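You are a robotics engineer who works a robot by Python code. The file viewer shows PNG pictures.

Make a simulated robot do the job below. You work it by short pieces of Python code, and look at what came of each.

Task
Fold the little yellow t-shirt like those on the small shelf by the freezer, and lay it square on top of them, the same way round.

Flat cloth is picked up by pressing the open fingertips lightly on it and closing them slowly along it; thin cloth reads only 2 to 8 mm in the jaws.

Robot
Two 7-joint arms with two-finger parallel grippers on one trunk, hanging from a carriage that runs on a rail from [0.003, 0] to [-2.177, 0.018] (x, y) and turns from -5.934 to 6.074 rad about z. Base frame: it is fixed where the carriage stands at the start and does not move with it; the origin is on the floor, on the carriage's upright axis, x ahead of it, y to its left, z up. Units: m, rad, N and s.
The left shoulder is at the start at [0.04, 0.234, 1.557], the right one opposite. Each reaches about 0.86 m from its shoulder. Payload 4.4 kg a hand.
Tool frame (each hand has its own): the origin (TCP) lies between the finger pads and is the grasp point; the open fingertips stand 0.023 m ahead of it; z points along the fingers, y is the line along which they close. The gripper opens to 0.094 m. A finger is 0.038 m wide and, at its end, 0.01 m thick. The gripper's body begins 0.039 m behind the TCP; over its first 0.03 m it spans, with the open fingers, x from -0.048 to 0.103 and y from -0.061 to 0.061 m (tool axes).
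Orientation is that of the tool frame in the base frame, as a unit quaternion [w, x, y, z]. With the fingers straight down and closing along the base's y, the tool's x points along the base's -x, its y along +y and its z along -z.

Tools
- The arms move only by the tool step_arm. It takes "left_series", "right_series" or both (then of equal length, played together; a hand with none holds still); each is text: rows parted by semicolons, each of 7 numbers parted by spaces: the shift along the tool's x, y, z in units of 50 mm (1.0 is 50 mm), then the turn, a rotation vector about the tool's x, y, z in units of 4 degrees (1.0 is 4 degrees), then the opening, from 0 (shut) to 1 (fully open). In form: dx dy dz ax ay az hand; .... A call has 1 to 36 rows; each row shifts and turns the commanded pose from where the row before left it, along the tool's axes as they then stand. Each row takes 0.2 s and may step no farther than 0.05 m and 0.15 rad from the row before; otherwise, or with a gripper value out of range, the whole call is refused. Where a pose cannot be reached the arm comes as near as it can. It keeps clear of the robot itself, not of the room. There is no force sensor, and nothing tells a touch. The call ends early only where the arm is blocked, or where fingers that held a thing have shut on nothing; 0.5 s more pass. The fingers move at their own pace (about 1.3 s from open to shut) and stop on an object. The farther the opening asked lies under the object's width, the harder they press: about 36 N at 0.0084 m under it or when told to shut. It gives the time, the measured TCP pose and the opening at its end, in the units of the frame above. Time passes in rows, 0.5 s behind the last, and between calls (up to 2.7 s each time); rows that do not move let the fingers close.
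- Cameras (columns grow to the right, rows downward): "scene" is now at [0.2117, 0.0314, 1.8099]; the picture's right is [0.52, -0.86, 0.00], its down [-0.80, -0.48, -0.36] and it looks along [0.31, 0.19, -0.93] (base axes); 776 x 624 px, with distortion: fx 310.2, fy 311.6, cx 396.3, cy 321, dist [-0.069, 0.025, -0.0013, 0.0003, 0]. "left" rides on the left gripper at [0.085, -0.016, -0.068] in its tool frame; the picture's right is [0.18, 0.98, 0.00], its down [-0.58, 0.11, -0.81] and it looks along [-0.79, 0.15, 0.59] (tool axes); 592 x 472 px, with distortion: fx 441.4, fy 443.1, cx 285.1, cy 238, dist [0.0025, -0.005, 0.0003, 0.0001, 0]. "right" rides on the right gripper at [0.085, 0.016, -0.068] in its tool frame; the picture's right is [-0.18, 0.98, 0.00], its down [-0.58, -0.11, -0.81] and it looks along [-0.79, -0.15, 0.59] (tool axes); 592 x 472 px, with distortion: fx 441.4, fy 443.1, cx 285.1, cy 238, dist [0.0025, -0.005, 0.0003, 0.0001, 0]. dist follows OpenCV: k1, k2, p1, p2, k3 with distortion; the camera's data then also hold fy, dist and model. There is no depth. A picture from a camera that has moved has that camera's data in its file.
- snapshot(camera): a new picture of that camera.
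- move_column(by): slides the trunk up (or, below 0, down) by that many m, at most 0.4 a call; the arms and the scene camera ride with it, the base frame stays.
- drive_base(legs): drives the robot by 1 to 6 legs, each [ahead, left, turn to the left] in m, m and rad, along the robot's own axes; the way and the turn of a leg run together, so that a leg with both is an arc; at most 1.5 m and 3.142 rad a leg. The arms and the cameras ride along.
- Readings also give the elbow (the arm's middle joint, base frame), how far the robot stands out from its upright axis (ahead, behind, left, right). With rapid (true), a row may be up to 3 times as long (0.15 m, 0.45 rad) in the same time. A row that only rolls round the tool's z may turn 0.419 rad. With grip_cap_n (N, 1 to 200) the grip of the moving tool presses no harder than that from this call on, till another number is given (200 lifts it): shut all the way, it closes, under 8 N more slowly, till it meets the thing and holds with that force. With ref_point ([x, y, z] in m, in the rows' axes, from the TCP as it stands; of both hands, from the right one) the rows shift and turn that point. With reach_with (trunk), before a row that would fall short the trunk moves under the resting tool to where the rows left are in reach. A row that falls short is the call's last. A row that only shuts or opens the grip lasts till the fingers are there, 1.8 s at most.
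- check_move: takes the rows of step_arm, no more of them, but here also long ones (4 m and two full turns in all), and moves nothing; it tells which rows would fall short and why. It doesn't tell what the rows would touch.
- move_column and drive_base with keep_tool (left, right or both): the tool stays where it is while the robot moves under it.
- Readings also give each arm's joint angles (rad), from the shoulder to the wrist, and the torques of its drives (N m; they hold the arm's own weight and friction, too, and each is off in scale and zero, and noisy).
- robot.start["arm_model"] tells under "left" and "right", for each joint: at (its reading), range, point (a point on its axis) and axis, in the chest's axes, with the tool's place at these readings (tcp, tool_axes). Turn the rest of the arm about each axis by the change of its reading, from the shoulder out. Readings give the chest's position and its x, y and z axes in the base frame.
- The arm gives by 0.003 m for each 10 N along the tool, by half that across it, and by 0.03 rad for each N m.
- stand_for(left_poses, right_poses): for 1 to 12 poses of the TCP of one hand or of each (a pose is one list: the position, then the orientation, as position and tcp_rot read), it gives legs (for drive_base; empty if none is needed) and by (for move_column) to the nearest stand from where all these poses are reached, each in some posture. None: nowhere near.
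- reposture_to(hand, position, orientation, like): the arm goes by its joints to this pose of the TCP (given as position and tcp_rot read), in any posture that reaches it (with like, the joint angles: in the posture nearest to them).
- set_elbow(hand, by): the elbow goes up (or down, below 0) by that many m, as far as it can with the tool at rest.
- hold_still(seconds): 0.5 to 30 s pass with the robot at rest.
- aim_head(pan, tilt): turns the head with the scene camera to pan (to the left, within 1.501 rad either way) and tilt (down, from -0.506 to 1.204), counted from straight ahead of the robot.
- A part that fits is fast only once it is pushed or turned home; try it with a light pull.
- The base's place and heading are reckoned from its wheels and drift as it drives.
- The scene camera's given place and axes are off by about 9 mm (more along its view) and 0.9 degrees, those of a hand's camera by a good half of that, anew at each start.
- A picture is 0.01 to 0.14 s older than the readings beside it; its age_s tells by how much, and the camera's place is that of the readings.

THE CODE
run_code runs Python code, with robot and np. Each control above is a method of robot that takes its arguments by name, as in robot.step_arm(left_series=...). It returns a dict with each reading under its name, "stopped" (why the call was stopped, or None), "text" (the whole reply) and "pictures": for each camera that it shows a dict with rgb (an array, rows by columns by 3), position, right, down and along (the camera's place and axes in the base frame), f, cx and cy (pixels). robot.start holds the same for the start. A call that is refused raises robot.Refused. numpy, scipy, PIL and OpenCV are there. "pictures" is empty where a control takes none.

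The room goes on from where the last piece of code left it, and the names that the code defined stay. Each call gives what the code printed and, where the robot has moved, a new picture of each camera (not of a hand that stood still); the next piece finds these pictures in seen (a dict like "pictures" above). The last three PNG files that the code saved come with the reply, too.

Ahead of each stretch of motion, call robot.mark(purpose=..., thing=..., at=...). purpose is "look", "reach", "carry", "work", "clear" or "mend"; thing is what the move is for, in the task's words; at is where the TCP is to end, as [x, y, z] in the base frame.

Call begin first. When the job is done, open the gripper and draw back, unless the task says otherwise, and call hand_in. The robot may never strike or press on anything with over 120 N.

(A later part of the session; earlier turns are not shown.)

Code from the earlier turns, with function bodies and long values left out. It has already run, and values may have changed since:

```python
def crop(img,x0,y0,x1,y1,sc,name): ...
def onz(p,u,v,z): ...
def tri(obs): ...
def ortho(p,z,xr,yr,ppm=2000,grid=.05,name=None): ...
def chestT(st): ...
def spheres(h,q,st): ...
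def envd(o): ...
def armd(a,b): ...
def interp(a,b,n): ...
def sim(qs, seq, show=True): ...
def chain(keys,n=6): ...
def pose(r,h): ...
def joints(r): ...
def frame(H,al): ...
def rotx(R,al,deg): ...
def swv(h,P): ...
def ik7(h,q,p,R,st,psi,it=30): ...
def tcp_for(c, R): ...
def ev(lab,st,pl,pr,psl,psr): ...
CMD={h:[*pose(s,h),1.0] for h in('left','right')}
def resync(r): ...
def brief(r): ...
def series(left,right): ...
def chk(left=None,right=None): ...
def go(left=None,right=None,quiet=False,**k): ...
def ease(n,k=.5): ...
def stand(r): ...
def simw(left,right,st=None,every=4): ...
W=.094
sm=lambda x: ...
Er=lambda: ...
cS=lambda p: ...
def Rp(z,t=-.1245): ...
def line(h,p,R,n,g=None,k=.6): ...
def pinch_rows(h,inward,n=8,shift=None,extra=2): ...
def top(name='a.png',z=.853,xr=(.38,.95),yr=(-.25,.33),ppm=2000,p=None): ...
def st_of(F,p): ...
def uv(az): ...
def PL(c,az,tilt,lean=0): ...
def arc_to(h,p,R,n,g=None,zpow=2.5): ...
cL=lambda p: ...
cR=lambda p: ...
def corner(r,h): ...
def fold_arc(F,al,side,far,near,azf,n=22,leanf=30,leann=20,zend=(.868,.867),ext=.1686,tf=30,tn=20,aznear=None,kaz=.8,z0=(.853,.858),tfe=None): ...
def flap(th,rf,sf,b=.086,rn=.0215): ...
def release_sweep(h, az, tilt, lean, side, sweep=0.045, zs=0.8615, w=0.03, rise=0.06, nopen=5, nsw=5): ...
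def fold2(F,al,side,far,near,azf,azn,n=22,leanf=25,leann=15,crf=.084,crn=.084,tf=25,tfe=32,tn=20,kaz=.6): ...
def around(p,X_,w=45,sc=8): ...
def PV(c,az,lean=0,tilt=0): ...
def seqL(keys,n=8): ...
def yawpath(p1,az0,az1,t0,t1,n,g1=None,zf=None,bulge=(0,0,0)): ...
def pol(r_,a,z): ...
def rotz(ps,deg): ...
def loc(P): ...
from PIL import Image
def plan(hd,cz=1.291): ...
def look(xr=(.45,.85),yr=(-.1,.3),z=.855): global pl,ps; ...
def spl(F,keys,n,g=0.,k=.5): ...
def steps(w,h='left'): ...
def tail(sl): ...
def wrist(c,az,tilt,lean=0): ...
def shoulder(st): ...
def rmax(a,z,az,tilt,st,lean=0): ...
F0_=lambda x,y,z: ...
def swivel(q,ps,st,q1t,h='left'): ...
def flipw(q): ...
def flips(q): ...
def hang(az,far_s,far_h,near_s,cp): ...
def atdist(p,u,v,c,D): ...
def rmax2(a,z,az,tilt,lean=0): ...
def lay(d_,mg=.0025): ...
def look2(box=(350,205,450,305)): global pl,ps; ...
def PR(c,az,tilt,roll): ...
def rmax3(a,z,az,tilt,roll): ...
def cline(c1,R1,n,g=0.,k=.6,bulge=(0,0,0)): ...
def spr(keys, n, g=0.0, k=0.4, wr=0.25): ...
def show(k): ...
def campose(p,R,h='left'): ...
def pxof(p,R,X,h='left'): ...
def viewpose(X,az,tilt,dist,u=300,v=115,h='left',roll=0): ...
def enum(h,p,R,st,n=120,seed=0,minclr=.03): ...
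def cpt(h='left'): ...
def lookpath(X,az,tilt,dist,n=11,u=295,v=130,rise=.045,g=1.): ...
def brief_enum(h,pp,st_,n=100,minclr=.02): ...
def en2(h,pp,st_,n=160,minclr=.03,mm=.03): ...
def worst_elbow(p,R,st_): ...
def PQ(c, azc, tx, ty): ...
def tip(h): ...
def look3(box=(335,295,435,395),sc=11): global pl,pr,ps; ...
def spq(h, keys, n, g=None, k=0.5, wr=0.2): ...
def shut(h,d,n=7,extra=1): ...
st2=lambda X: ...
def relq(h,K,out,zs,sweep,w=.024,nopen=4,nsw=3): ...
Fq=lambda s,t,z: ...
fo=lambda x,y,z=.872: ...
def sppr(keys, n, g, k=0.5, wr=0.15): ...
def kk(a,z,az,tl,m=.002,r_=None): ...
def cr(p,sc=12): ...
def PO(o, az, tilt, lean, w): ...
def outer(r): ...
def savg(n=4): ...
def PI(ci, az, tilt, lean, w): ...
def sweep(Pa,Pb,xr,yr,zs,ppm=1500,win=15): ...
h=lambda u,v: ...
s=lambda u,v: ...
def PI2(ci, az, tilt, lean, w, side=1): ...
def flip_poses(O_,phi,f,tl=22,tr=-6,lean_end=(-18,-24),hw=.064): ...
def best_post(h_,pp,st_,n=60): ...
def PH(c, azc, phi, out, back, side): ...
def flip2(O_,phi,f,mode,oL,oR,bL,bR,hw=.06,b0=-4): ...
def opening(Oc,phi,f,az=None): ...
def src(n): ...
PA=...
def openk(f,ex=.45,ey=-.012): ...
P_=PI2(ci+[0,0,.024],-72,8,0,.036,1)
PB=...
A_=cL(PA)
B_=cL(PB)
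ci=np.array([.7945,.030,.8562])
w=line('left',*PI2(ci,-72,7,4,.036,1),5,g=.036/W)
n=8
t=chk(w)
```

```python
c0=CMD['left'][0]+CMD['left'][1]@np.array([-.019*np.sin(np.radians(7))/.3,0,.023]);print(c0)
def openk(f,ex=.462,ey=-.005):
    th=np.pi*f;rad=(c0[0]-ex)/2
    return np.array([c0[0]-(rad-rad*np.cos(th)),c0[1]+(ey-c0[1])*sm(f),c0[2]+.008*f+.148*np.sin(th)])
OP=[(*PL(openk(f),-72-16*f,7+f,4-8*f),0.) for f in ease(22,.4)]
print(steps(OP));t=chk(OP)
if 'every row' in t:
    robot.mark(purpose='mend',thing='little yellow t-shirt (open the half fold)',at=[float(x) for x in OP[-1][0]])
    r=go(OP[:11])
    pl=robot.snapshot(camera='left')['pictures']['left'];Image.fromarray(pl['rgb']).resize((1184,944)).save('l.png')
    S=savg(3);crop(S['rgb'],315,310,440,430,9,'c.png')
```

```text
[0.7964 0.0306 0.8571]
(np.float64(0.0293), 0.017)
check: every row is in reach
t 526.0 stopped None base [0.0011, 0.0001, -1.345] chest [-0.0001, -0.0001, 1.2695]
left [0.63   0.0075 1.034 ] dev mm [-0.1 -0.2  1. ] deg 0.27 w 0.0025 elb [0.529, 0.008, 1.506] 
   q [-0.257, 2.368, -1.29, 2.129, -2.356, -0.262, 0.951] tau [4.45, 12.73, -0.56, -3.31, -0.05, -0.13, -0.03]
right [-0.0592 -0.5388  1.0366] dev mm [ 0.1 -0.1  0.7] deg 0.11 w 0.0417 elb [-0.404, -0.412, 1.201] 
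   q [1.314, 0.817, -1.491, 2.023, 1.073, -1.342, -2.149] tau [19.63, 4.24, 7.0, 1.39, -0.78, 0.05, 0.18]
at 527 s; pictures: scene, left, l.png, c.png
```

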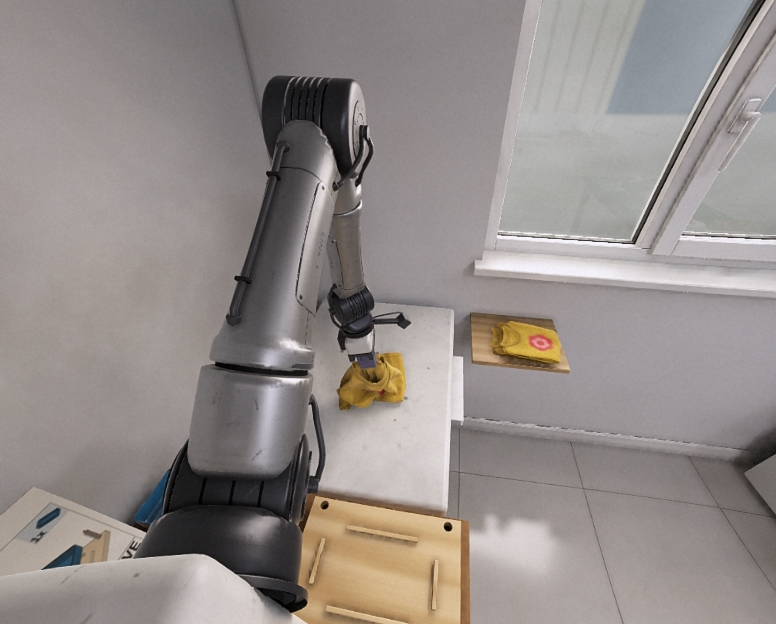

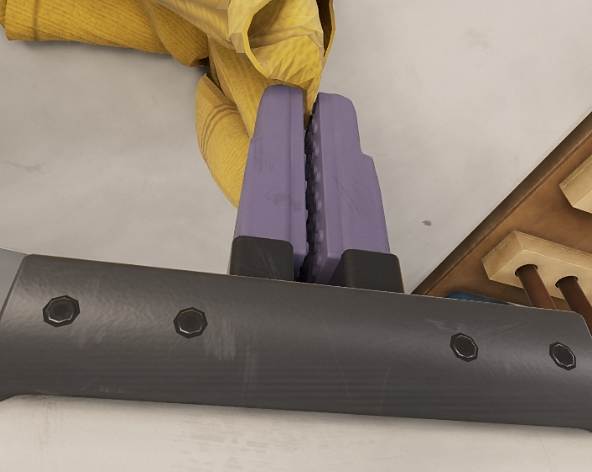

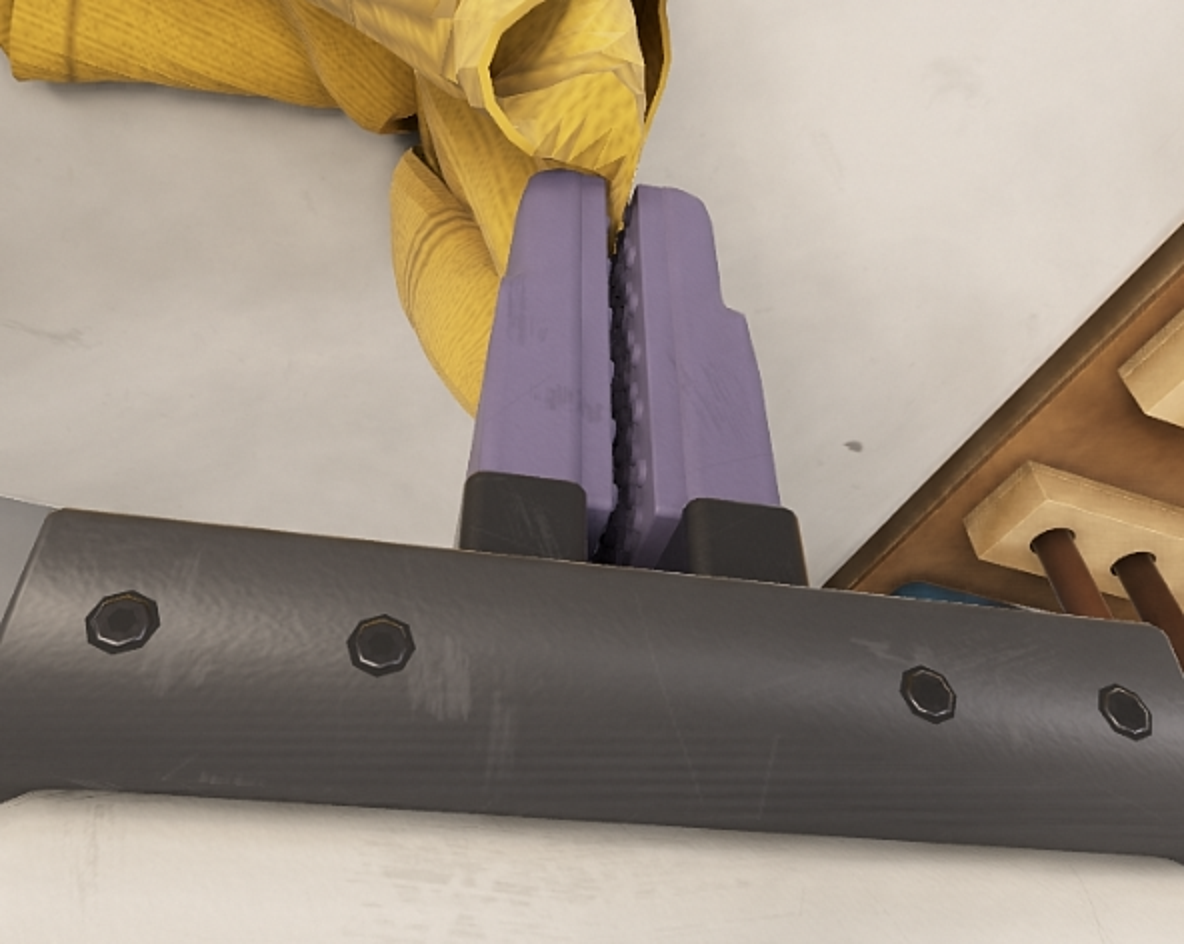

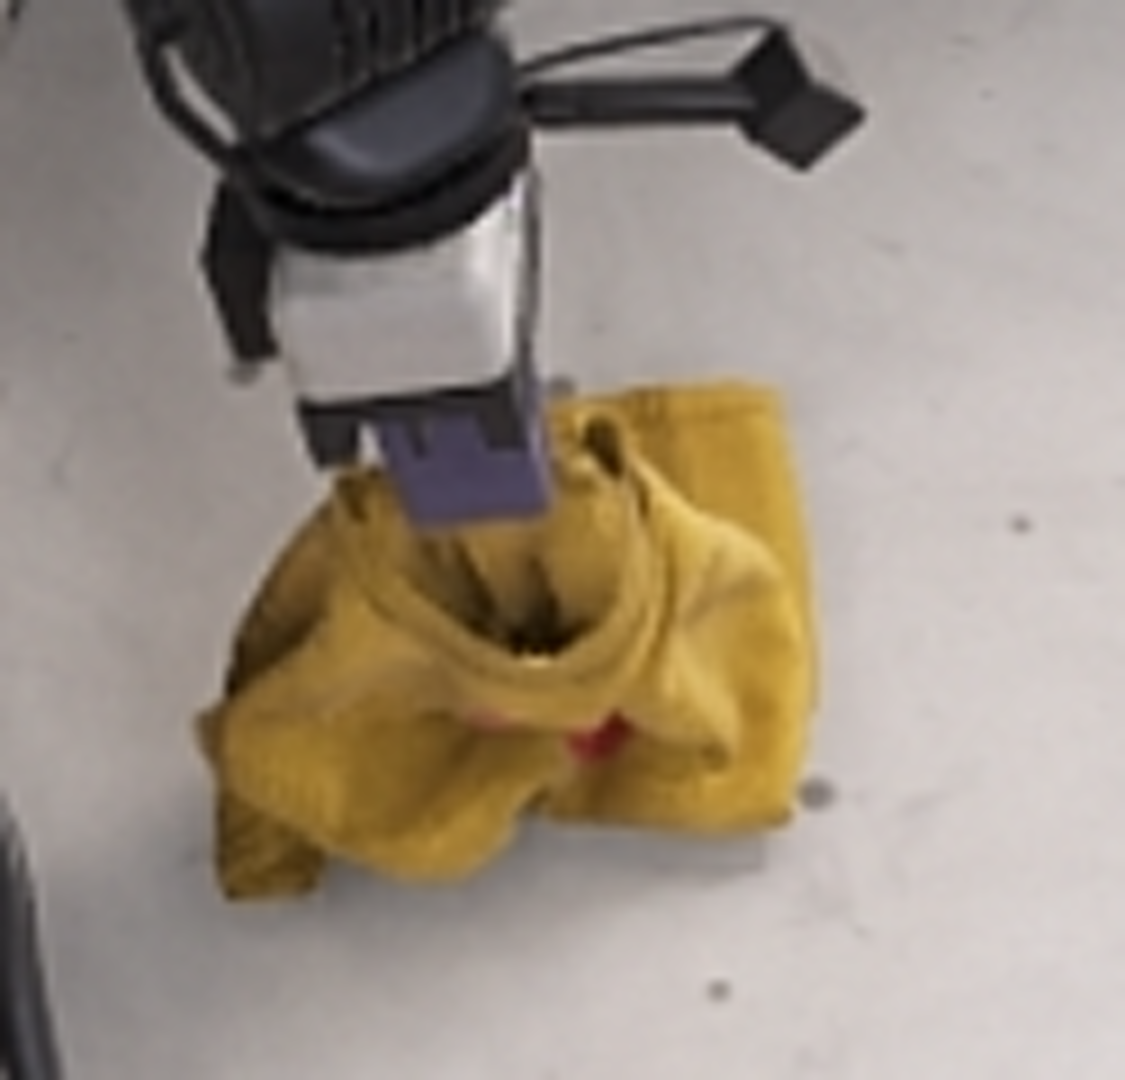

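```python
c1=cpt();c1=CMD['left'][0]+CMD['left'][1]@np.array([-.019*np.sin(np.radians(7.5))/.3,0,.023]);print(c1)
keys=[(*c1,-80,7.5,0),(.585,.006,1.016,-82,8,0),(.52,-.005,.975,-85,8,-1),(.468,-.014,.912,-88,8,-2),(.448,-.018,.868,-90,8,-2)]
w=sppr(keys,13,0.,k=.4)
print(steps(w));t=chk(w);simw(w,None,every=4)
if 'every row' in t:
    robot.mark(purpose='mend',thing='little yellow t-shirt (open the half fold)',at=[float(x) for x in w[-1][0]])
    r=go(w)
    pl=robot.snapshot(camera='left')['pictures']['left'];Image.fromarray(pl['rgb']).resize((1184,944)).save('l.png')
    S=savg(3);crop(S['rgb'],305,330,455,500,7,'c.png')
```

```text
[0.6292 0.0128 1.0091]
(np.float64(0.0251), 0.017)
check: every row is in reach
0       err 0.000 0.000 arms 0.345 L lid 0.220 R table 0.267 elb [0.52 0.02 1.51] [-0.4  -0.41  1.2 ] [-0.2  2.4 -1.3  2.2 -2.4 -0.2  0.9] [ 1.3  0.8 -1.5  2.   1.1 -1.3 -2.1]
4       err 0.000 0.000 arms 0.345 L table 0.187 R table 0.267 elb [0.53 0.08 1.5 ] [-0.4  -0.41  1.2 ] [ 0.   2.3 -1.3  2.4 -2.4  0.1  0.8] [ 1.3  0.8 -1.5  2.   1.1 -1.3 -2.1]
8       err 0.000 0.000 arms 0.345 L table 0.095 R table 0.267 elb [0.57 0.13 1.4 ] [-0.4  -0.41  1.2 ] [ 0.3  2.  -1.5  2.5 -2.6  0.4  0.9] [ 1.3  0.8 -1.5  2.   1.1 -1.3 -2.1]
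12      err 0.000 0.000 arms 0.345 L table 0.033 R table 0.267 elb [0.59 0.12 1.32] [-0.4  -0.41  1.2 ] [ 0.4  1.8 -1.7  2.4 -2.8  0.6  1.1] [ 1.3  0.8 -1.5  2.   1.1 -1.3 -2.1]
worst [0. 0.] [0.3447 0.0328 0.2675]
t 529.6 stopped None base [0.0011, 0.0001, -1.345] chest [0.0, -0.0, 1.2699]
left [ 0.4493 -0.0233  0.8924] dev mm [0.5 0.2 0.4] deg 0.15 w 0.0025 elb [0.593, 0.124, 1.322] 
   q [0.428, 1.81, -1.695, 2.424, -2.81, 0.583, 1.051] tau [0.73, 10.63, 3.28, 4.6, 0.06, -0.16, -0.1]
right [-0.059  -0.5389  1.0369] dev mm [ 0.3 -0.2  1. ] deg 0.11 w 0.0417 elb [-0.403, -0.412, 1.201] 
   q [1.314, 0.815, -1.491, 2.021, 1.073, -1.342, -2.149] tau [19.25, 3.68, 6.99, 1.34, -0.8, 0.16, 0.17]
at 530 s; pictures: scene, left, l.png, c.png
```

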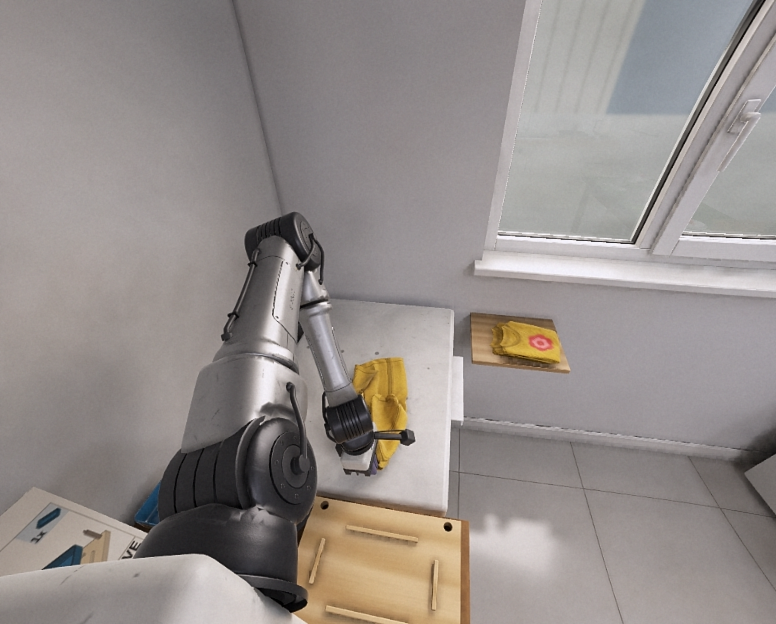

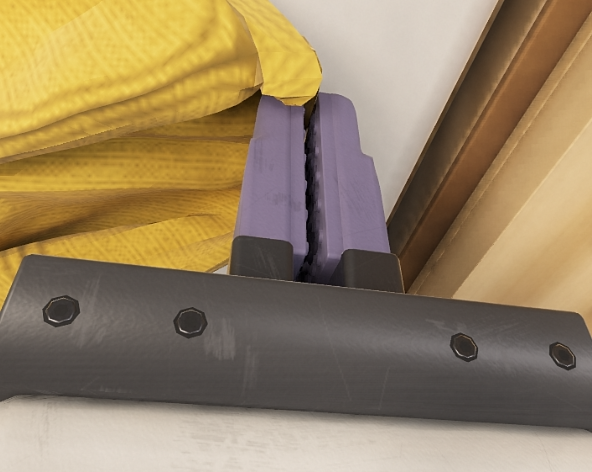

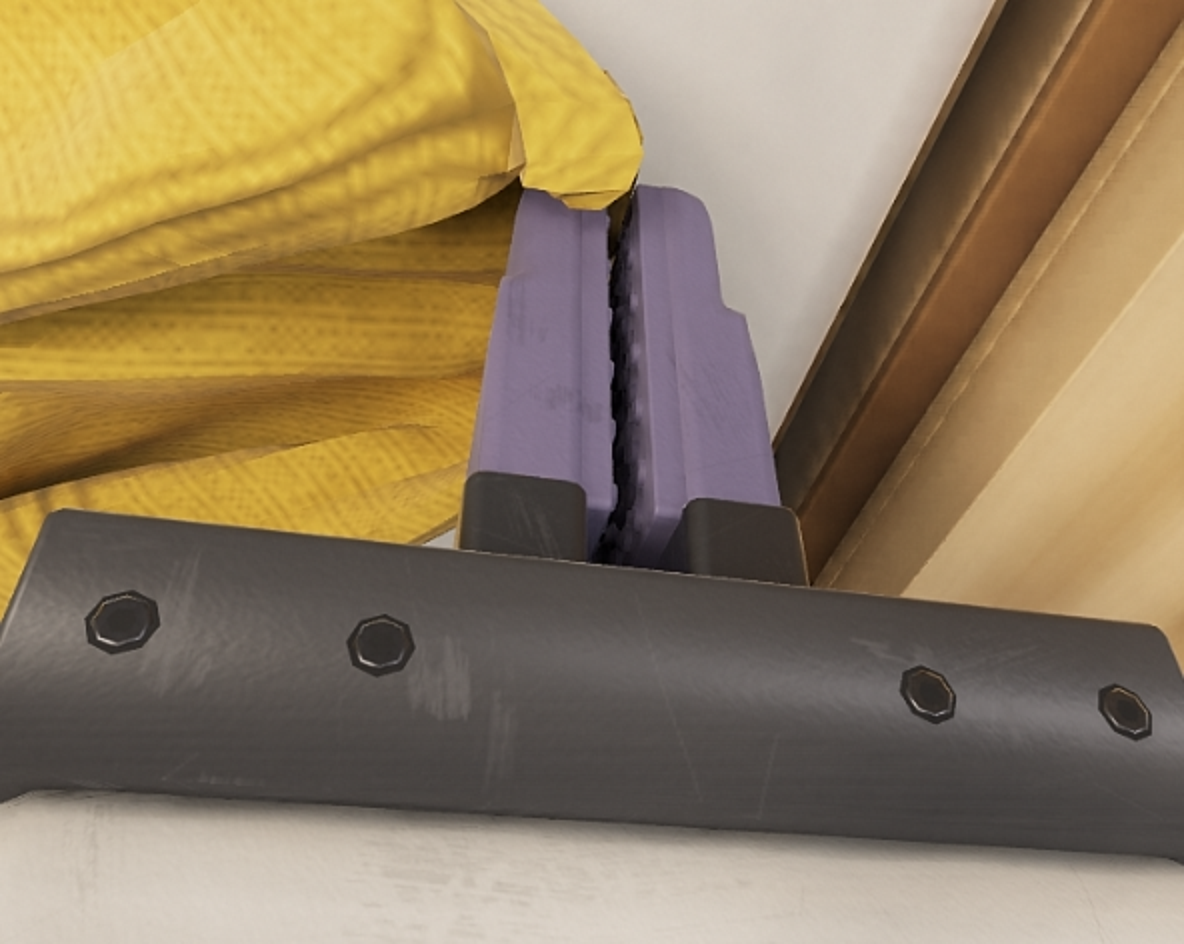

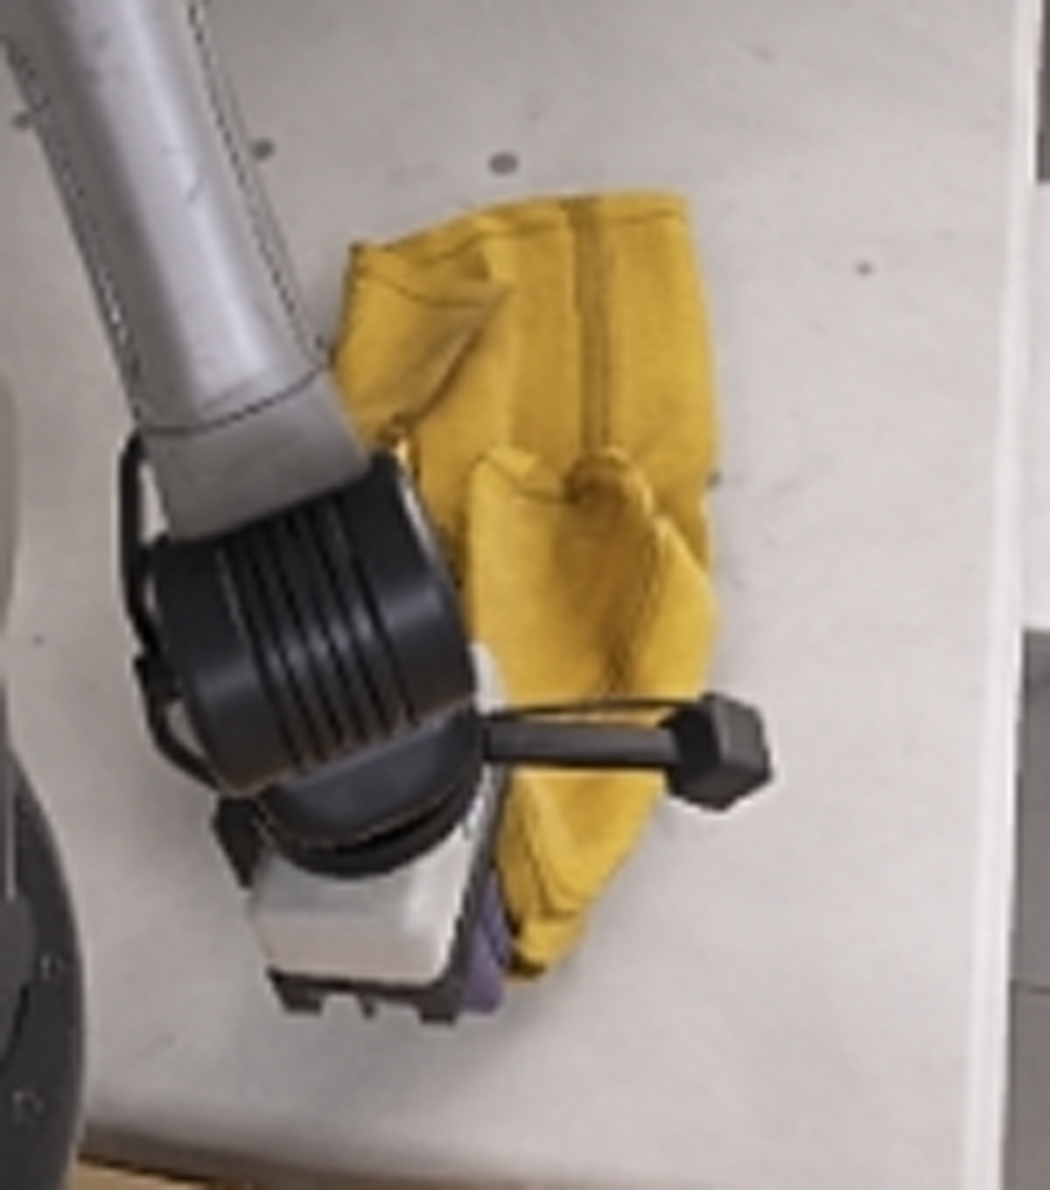

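```python
c=np.array([.448,-.018,.868])
w=[(*PL(c+[0,0,-.005],-90,8,-2),0.),(*PL(c+[0,0,-.007],-90,8,-2),.012/W),(*PL(c+[-.003,0,-.007],-90,8,-2),.024/W),(*PL(c+[-.008,0,-.006],-90,8,-2),.03/W),(*PL(c+[-.011,0,.002],-90,8,-2),.03/W)]
keys=[(.437,-.018,.870,-90,8,-2),(.438,-.018,.905,-90,8,-4),(.50,-.02,.98,-88,10,-6),(.62,-.05,1.05,-85,20,-3),(.66,-.07,1.07,-85,28,0)]
w2=sppr(keys,13,0.,k=.4);w2=[(a,b,.03/W+(1-.03/W)*sm((i-3)/8)) for i,(a,b,_) in enumerate(w2)]
w+=w2
print(steps(w));t=chk(w);simw(w,None,every=4)
if 'every row' in t:
    robot.mark(purpose='clear',thing='collar of the yellow t-shirt',at=[float(x) for x in w[-1][0]])
    r=go(w)
    pl=robot.snapshot(camera='left')['pictures']['left'];Image.fromarray(pl['rgb']).resize((1184,944)).save('l.png')
    S=savg(4);crop(S['rgb'],305,330,455,500,7,'c.png');ortho(S,.858,(.40,.86),(-.16,.2),2400,grid=.02,name='o.png')
```

```text
(np.float64(0.0319), 0.063)
check: left hand would fall short: row 8 (row 8: joint 4 at its end (1 is at the shoulder); short by 0.021 m and 0.017 rad; another posture of the arm reaches the last pose; with reach_with the robot looks for a place from which the rows are in reach)
0       err 0.000 0.000 arms 0.345 L table 0.029 R table 0.268 elb [0.59 0.12 1.32] [-0.4  -0.41  1.2 ] [ 0.4  1.8 -1.7  2.4 -2.8  0.6  1.1] [ 1.3  0.8 -1.5  2.   1.1 -1.3 -2.1]
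4       err 0.000 0.000 arms 0.345 L table 0.029 R table 0.268 elb [0.59 0.12 1.32] [-0.4  -0.41  1.2 ] [ 0.5  1.8 -1.7  2.5 -2.8  0.6  1.1] [ 1.3  0.8 -1.5  2.   1.1 -1.3 -2.1]
8       err 0.005 0.000 arms 0.345 L table 0.098 R table 0.268 elb [0.56 0.13 1.42] [-0.4  -0.41  1.2 ] [ 0.3  2.1 -1.5  2.5 -2.4  0.4  0.7] [ 1.3  0.8 -1.5  2.   1.1 -1.3 -2.1]
12      err 0.000 0.000 arms 0.345 L table 0.218 R table 0.268 elb [0.51 0.   1.52] [-0.4  -0.41  1.2 ] [-0.2  2.4 -1.2  2.3 -2.1 -0.3  0.7] [ 1.3  0.8 -1.5  2.   1.1 -1.3 -2.1]
16      err 0.000 0.000 arms 0.345 L pegs 0.266 R table 0.268 elb [ 0.5  -0.    1.53] [-0.4  -0.41  1.2 ] [-0.2  2.5 -1.2  2.1 -2.1 -0.5  0.8] [ 1.3  0.8 -1.5  2.   1.1 -1.3 -2.1]
17      err 0.000 0.000 arms 0.345 L pegs 0.266 R table 0.268 elb [0.51 0.01 1.53] [-0.4  -0.41  1.2 ] [-0.2  2.5 -1.2  2.1 -2.1 -0.6  0.8] [ 1.3  0.8 -1.5  2.   1.1 -1.3 -2.1]
worst [0.0102 0.    ] [0.3447 0.0234 0.2678]
at 530 s; pictures: scene
```

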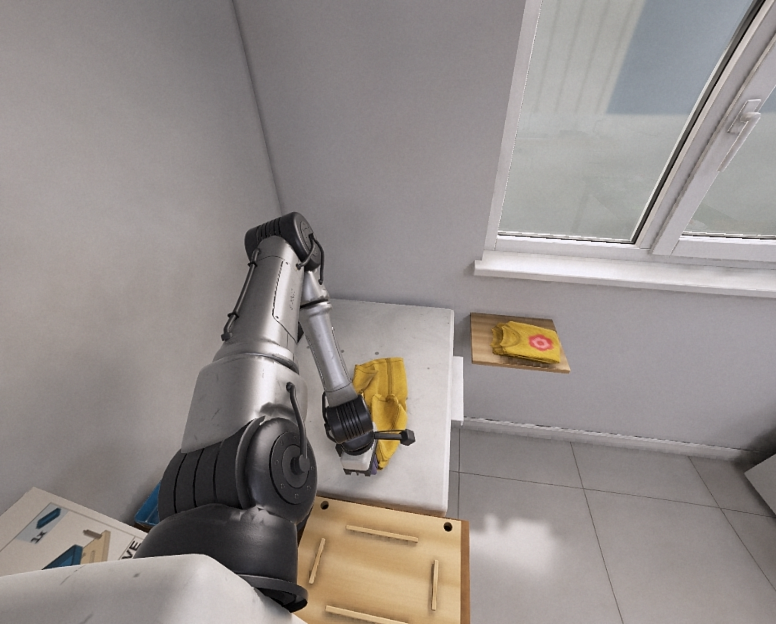

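```python
w=[(*PL(c+[0,0,-.004],-90,8,-4),0.),(*PL(c+[0,0,-.006],-90,8,-5),.012/W),(*PL(c+[-.003,0,-.006],-90,8,-7),.024/W),(*PL(c+[-.008,0,-.005],-90,8,-9),.03/W),(*PL(c+[-.010,0,.003],-90,8,-12),.03/W)]
keys=[(.438,-.018,.871,-90,8,-12),(.442,-.018,.905,-90,8,-19),(.51,-.02,.975,-88,10,-16),(.62,-.05,1.05,-85,20,-5),(.66,-.07,1.07,-85,28,0)]
w2=sppr(keys,13,0.,k=.4);w2=[(a,b,.03/W+(1-.03/W)*sm((i-3)/8)) for i,(a,b,_) in enumerate(w2)]
w+=w2
print(steps(w));t=chk(w);simw(w,None,every=4)
if 'every row' in t:
    robot.mark(purpose='clear',thing='collar of the yellow t-shirt',at=[float(x) for x in w[-1][0]])
    r=go(w)
    pl=robot.snapshot(camera='left')['pictures']['left'];Image.fromarray(pl['rgb']).resize((1184,944)).save('l.png')
    S=savg(4);crop(S['rgb'],305,330,455,500,7,'c.png');ortho(S,.858,(.40,.86),(-.16,.2),2400,grid=.02,name='o.png')
```

```text
(np.float64(0.0307), 0.078)
check: every row is in reach
0       err 0.000 0.000 arms 0.345 L table 0.032 R table 0.268 elb [0.59 0.12 1.32] [-0.4  -0.41  1.2 ] [ 0.4  1.8 -1.7  2.4 -2.8  0.5  1. ] [ 1.3  0.8 -1.5  2.   1.1 -1.3 -2.1]
4       err 0.000 0.000 arms 0.345 L table 0.042 R table 0.268 elb [0.59 0.12 1.33] [-0.4  -0.41  1.2 ] [ 0.3  1.8 -1.6  2.4 -2.5  0.4  0.8] [ 1.3  0.8 -1.5  2.   1.1 -1.3 -2.1]
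8       err 0.000 0.000 arms 0.345 L table 0.104 R table 0.268 elb [ 0.57 -0.01  1.44] [-0.4  -0.41  1.2 ] [-0.4  2.2 -1.1  2.4 -2.  -0.2  0.5] [ 1.3  0.8 -1.5  2.   1.1 -1.3 -2.1]
12      err 0.000 0.000 arms 0.345 L lid 0.216 R table 0.268 elb [ 0.52 -0.07  1.51] [-0.4  -0.41  1.2 ] [-0.5  2.5 -1.2  2.2 -2.1 -0.6  0.7] [ 1.3  0.8 -1.5  2.   1.1 -1.3 -2.1]
16      err 0.000 0.000 arms 0.345 L pegs 0.266 R table 0.268 elb [ 0.5  -0.04  1.53] [-0.4  -0.41  1.2 ] [-0.4  2.5 -1.2  2.1 -2.  -0.7  0.7] [ 1.3  0.8 -1.5  2.   1.1 -1.3 -2.1]
17      err 0.000 0.000 arms 0.345 L pegs 0.266 R table 0.268 elb [ 0.5  -0.03  1.53] [-0.4  -0.41  1.2 ] [-0.3  2.5 -1.2  2.1 -2.  -0.7  0.7] [ 1.3  0.8 -1.5  2.   1.1 -1.3 -2.1]
worst [0.0001 0.    ] [0.3447 0.0322 0.2678]
t 534.0 stopped None base [0.0012, 0.0001, -1.345] chest [0.0, 0.0, 1.2709]
left [ 0.6615 -0.0758  1.0994] dev mm [1.  0.2 0.2] deg 0.10 w 0.0916 elb [0.505, -0.017, 1.533] 
   q [-0.293, 2.478, -1.232, 2.051, -2.021, -0.632, 0.686] tau [7.93, 12.73, -0.78, -4.26, 0.16, -0.41, -0.04]
right [-0.0591 -0.5388  1.0367] dev mm [ 0.2 -0.1  0.8] deg 0.00 w 0.0417 elb [-0.403, -0.412, 1.202] 
   q [1.312, 0.815, -1.491, 2.021, 1.072, -1.34, -2.149] tau [19.89, 3.12, 7.21, 1.2, -0.81, 0.05, 0.22]
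at 534 s; pictures: scene, left, l.png, c.png, o.png
```

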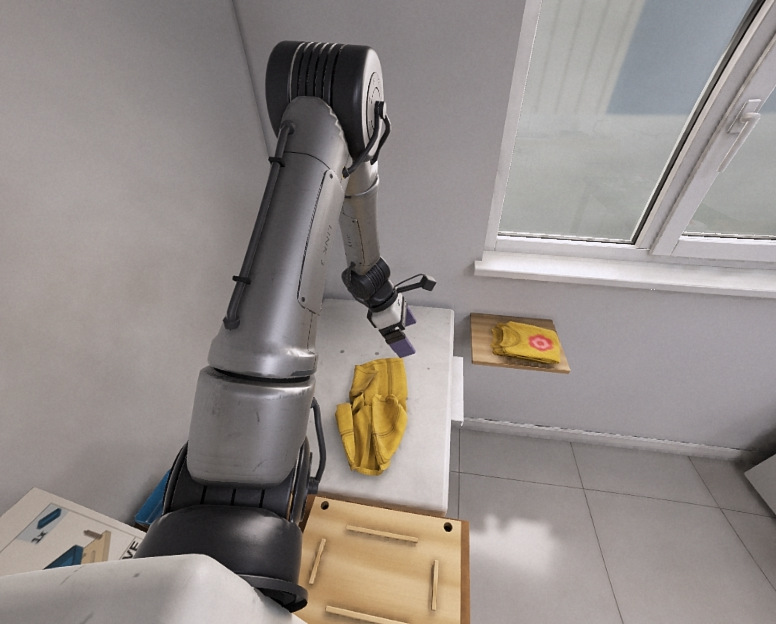

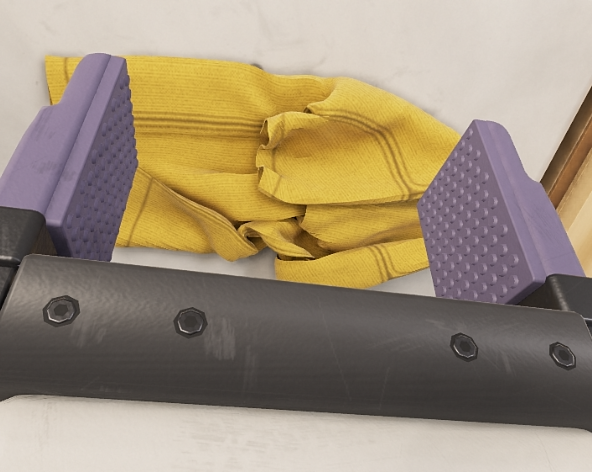

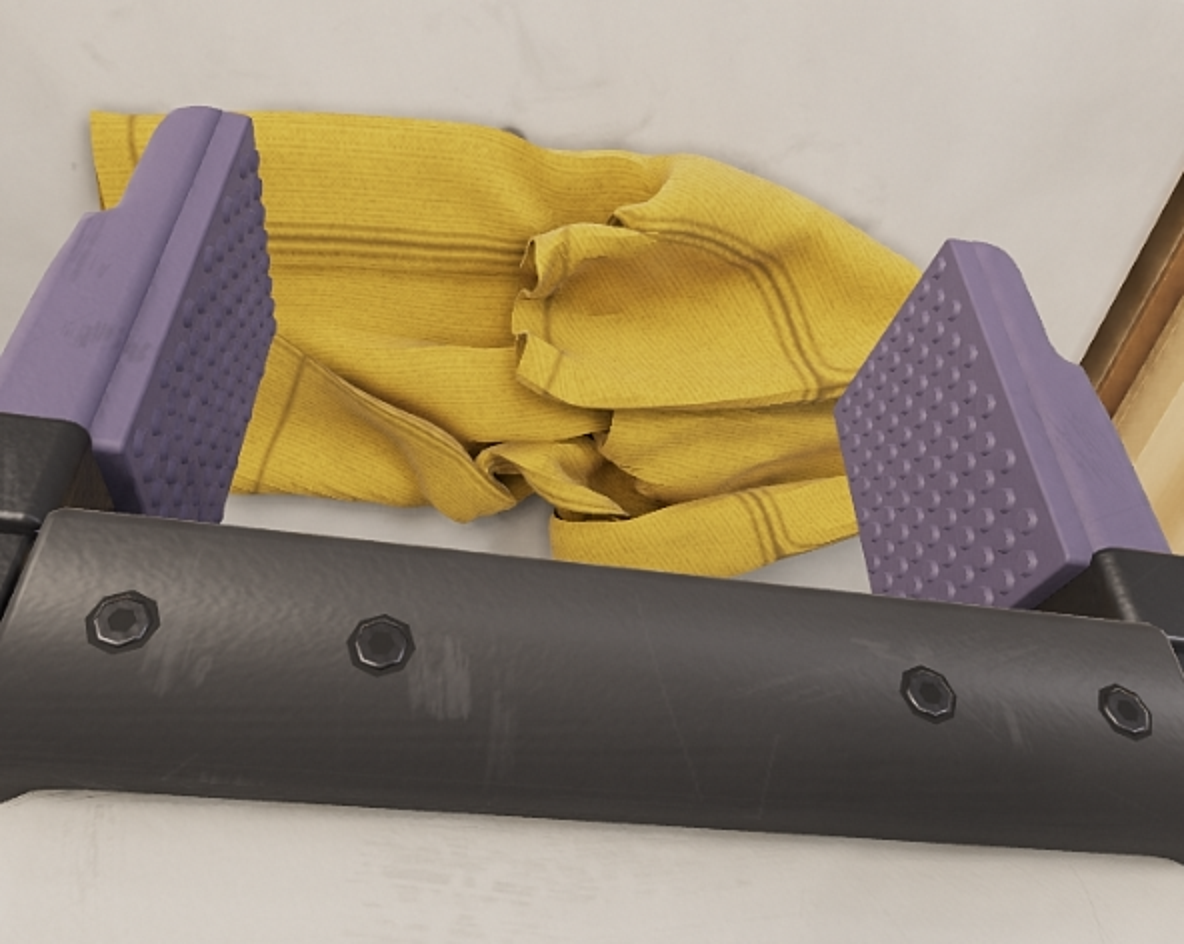

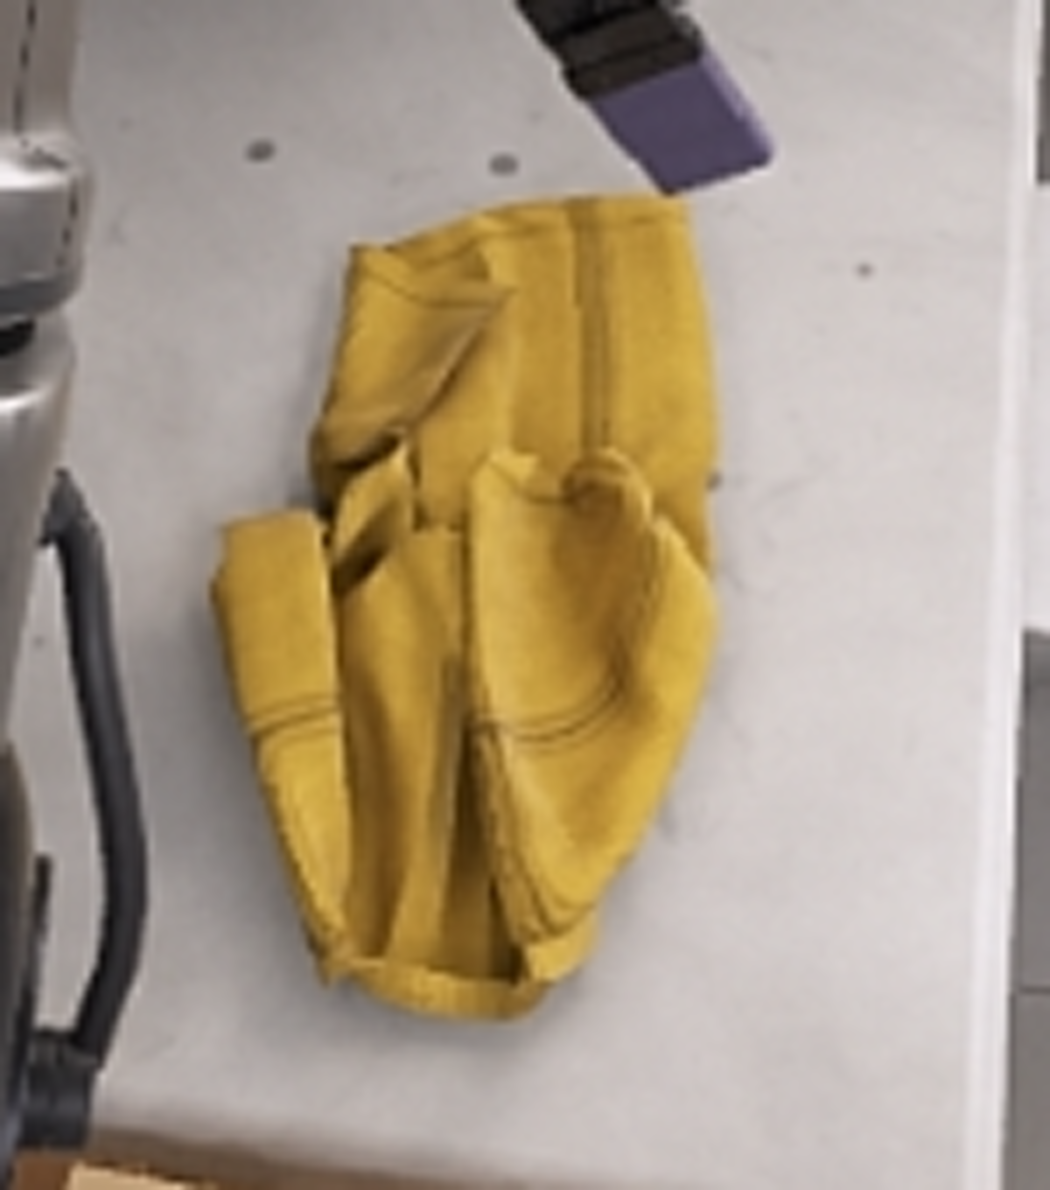

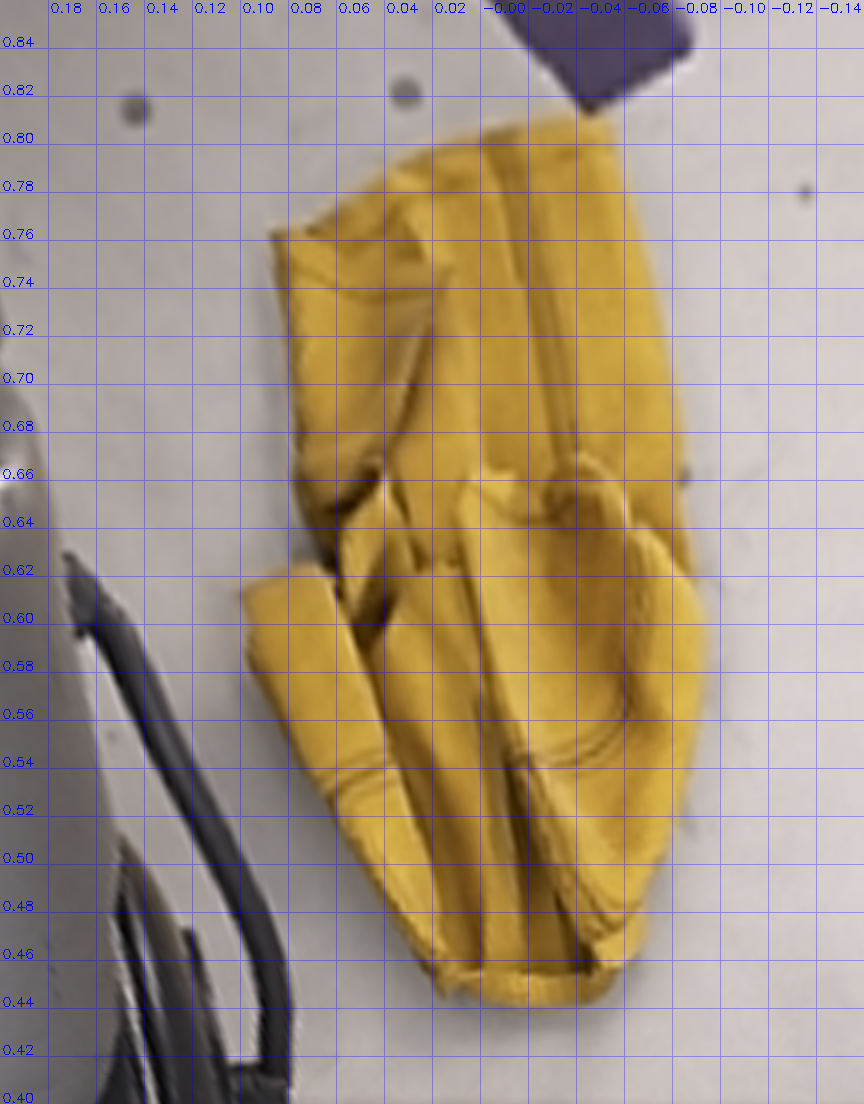

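```python
import linecache
for i in range(1,70):
    k='code%d'%i
    if k in linecache.cache:
        s=''.join(linecache.cache[k][2])
        print(i,len(s),'go' if 'go(' in s else '', 'fold2' if 'fold2' in s else '', 'drive' if 'drive_base' in s else '','col' if 'move_column' in s else '', [x[:70] for x in __import__('re').findall(r"thing=['\"]([^'\"]*)",s)])
```

```text
1 552     []
2 2216     []
3 915     []
4 3909     []
5 2320     []
6 1537     []
7 401     ['yellow t-shirt and the stack on the shelf']
8 860     []
9 5184     []
10 2316     []
11 753     []
12 1953 go    []
13 556 go    ['hem corners of the yellow t-shirt']
14 967     []
15 933 go    []
16 520    col []
17 715     []
18 775 go    []
19 176 go    []
20 343 go    []
21 929     []
22 477 go    ['yellow t-shirt (draw it into reach for folding)']
23 806 go    ['left hem corner of the yellow t-shirt']
24 1833     []
25 342   drive col ['right sleeve of the yellow t-shirt']
26 192     []
27 369 go    []
28 301     []
29 96 go    []
30 1104 go    ['right side and sleeve of the yellow t-shirt (fold in)']
31 499     []
32 167 go    []
33 783 go    ['right side fold of the yellow t-shirt (re-lay the crease)']
34 930 go    ['right flap of the yellow t-shirt']
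35 255     []
36 1651  fold2   []
37 610 go  drive  ['left sleeve and left hem corner of the yellow t-shirt']
38 390     []
39 193 go    []
40 398 go fold2   ['left side and sleeve of the yellow t-shirt (fold in)']
41 756     []
42 917 go    ['left flap of the yellow t-shirt']
43 862     []
44 694     []
45 610     []
46 386 go  drive  ['hem of the yellow t-shirt']
47 130 go    []
48 489 go    ['yellow t-shirt (fold in half, hem to shoulders)']
49 297     []
50 113 go    []
51 777 go    ['hem of the yellow t-shirt']
52 458     ['free space for turning toward the shelf']
53 971     []
54 799     []
55 400   drive  ['folded yellow t-shirt (corner at the fold)']
56 322     []
57 323 go    []
58 140 go    []
59 443 go    []
60 473 go    ['folded yellow t-shirt']
61 715     []
62 645 go    ['folded yellow t-shirt (sleeve slipped out; lay it back on the freezer)']
63 421 go    []
64 542     []
65 247 go    ['hem of the yellow t-shirt (open the half fold again)']
66 452     []
67 247 go    []
68 472 go    []
69 401  fold2   []
at 534 s; pictures: none, as the robot has not moved
```

```python
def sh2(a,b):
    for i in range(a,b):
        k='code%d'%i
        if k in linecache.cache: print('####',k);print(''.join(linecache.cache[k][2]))
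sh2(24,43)
```

```text
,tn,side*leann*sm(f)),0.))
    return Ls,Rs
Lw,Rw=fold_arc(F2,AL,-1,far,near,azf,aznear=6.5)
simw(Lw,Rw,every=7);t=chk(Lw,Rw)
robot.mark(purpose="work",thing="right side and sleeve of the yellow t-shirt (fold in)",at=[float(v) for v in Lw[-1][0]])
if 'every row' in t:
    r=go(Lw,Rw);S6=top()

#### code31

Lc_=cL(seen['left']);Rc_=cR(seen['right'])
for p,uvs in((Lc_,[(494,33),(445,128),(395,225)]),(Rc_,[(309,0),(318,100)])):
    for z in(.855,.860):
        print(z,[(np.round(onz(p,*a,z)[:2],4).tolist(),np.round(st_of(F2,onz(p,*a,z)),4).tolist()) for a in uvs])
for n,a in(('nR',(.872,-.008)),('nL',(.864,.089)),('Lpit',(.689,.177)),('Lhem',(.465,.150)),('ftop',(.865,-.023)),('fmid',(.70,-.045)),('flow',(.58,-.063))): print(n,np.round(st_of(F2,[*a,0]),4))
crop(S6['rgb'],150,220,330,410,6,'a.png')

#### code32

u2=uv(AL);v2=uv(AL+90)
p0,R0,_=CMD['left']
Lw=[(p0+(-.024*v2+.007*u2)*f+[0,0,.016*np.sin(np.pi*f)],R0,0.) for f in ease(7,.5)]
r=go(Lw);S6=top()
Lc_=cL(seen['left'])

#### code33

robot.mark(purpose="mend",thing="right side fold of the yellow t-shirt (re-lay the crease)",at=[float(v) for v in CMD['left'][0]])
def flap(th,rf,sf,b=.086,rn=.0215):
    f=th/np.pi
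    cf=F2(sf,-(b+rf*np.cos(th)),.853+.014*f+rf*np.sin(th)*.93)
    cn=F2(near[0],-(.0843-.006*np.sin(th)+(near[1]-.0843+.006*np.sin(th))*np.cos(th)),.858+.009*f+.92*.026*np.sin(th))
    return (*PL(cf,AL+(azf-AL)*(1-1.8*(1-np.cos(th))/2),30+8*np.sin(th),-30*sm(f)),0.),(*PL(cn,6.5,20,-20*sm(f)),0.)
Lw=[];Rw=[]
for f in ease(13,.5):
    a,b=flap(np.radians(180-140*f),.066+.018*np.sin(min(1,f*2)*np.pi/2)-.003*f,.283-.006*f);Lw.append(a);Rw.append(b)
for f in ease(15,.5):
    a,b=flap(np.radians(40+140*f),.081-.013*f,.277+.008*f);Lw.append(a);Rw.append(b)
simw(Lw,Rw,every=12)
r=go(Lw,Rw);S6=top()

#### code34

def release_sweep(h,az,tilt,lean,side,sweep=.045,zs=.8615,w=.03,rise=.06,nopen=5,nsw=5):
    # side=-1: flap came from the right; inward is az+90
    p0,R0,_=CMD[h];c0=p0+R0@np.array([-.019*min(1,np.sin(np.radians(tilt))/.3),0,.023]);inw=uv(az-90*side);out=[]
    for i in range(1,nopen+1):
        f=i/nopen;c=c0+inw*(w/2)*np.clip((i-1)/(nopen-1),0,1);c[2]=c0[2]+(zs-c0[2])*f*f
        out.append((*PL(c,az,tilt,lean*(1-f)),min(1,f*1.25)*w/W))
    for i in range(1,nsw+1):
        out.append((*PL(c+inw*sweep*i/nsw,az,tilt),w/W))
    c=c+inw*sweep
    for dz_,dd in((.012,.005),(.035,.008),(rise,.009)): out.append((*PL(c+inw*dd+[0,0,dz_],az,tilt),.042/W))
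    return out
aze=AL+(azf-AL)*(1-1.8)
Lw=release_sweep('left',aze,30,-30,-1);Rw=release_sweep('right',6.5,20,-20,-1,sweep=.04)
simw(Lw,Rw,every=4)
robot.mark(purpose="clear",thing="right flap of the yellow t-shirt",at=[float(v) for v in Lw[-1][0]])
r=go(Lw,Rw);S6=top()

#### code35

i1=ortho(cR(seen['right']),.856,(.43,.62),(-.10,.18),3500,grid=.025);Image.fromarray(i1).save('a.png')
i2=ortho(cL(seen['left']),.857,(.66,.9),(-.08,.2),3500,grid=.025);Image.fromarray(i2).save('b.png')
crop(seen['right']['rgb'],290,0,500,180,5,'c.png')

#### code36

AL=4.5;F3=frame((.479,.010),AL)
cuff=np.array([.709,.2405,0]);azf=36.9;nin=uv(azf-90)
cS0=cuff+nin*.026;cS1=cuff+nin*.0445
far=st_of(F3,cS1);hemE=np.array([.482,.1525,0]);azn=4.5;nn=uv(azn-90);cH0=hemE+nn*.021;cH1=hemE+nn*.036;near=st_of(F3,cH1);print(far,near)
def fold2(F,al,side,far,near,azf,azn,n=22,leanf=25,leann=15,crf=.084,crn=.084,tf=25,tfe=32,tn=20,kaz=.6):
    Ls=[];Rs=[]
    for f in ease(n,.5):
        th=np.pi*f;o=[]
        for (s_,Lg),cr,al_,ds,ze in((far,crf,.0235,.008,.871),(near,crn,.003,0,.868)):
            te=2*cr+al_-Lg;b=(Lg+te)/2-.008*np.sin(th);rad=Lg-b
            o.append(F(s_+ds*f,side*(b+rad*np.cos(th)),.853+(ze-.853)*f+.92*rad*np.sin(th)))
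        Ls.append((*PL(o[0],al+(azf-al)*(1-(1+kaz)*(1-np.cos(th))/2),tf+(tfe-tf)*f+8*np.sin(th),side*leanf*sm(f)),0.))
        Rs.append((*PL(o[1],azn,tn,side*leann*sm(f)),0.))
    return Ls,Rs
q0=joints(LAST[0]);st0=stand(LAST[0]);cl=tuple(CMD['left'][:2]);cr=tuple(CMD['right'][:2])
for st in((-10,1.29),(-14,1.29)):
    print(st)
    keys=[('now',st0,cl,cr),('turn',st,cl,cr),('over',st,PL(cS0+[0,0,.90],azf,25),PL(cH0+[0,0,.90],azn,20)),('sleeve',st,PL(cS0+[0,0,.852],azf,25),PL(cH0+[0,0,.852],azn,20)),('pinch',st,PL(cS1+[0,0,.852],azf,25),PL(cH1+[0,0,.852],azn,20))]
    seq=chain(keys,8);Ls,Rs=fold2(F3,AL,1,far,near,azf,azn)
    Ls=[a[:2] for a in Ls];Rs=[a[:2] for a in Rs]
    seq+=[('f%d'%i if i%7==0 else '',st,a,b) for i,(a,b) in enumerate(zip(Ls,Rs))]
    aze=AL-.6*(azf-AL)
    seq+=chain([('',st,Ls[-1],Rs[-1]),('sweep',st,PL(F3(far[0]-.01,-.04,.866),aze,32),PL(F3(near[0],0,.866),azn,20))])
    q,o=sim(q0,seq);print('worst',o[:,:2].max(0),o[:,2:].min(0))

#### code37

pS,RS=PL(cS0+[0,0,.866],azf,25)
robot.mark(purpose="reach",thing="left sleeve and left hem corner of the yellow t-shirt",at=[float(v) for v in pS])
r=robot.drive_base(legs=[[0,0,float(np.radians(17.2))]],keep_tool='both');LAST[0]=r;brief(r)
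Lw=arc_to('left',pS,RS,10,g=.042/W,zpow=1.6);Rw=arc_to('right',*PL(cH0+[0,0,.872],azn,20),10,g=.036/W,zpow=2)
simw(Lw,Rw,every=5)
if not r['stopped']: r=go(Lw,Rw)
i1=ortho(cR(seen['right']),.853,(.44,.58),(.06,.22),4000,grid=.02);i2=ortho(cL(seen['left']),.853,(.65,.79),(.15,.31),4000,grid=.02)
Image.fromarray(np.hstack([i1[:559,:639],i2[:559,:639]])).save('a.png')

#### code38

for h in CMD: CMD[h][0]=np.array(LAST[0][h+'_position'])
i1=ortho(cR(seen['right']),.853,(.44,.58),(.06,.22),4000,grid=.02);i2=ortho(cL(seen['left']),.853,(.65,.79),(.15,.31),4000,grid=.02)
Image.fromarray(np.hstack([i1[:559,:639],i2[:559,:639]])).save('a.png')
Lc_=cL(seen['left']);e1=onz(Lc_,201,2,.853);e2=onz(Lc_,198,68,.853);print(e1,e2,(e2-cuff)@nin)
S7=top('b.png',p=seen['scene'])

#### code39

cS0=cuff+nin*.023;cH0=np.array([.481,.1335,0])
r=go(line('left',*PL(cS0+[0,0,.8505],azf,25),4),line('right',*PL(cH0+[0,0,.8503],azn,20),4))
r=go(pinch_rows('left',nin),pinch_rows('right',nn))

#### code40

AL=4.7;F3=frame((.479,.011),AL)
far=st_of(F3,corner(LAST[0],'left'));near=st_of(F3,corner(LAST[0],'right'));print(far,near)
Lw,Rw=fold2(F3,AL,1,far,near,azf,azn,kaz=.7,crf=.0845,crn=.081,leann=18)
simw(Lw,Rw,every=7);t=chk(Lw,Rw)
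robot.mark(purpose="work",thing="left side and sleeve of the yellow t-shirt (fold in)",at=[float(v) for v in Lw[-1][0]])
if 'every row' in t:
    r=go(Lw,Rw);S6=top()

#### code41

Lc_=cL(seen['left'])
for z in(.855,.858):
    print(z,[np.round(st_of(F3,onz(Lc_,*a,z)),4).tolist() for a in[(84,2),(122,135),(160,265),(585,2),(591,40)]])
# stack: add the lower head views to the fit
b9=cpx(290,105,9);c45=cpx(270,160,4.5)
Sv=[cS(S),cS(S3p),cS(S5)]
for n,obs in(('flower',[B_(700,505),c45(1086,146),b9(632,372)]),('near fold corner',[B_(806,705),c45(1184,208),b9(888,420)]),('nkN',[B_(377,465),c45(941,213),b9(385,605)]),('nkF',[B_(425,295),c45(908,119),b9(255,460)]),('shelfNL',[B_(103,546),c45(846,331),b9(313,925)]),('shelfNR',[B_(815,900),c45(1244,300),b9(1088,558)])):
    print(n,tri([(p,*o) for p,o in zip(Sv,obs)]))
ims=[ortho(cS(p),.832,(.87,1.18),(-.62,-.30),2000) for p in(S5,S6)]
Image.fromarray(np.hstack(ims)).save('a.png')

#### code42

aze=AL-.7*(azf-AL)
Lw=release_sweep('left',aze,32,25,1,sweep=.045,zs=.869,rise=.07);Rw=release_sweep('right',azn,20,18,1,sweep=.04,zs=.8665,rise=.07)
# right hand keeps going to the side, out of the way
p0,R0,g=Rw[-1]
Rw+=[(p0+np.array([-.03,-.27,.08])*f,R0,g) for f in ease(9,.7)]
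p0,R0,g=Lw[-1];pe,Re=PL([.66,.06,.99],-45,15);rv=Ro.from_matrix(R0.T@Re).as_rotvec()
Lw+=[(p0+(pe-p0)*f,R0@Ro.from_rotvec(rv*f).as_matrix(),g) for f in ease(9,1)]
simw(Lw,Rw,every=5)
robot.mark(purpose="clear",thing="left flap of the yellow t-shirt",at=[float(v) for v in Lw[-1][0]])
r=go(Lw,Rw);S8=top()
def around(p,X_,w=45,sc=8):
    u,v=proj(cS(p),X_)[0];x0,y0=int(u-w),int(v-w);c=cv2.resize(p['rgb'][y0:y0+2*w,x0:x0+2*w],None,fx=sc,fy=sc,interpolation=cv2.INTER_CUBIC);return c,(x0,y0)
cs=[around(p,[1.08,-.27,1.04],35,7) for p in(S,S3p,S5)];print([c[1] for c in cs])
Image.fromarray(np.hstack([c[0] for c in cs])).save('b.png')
at 534 s; pictures: none, as the robot has not moved
```

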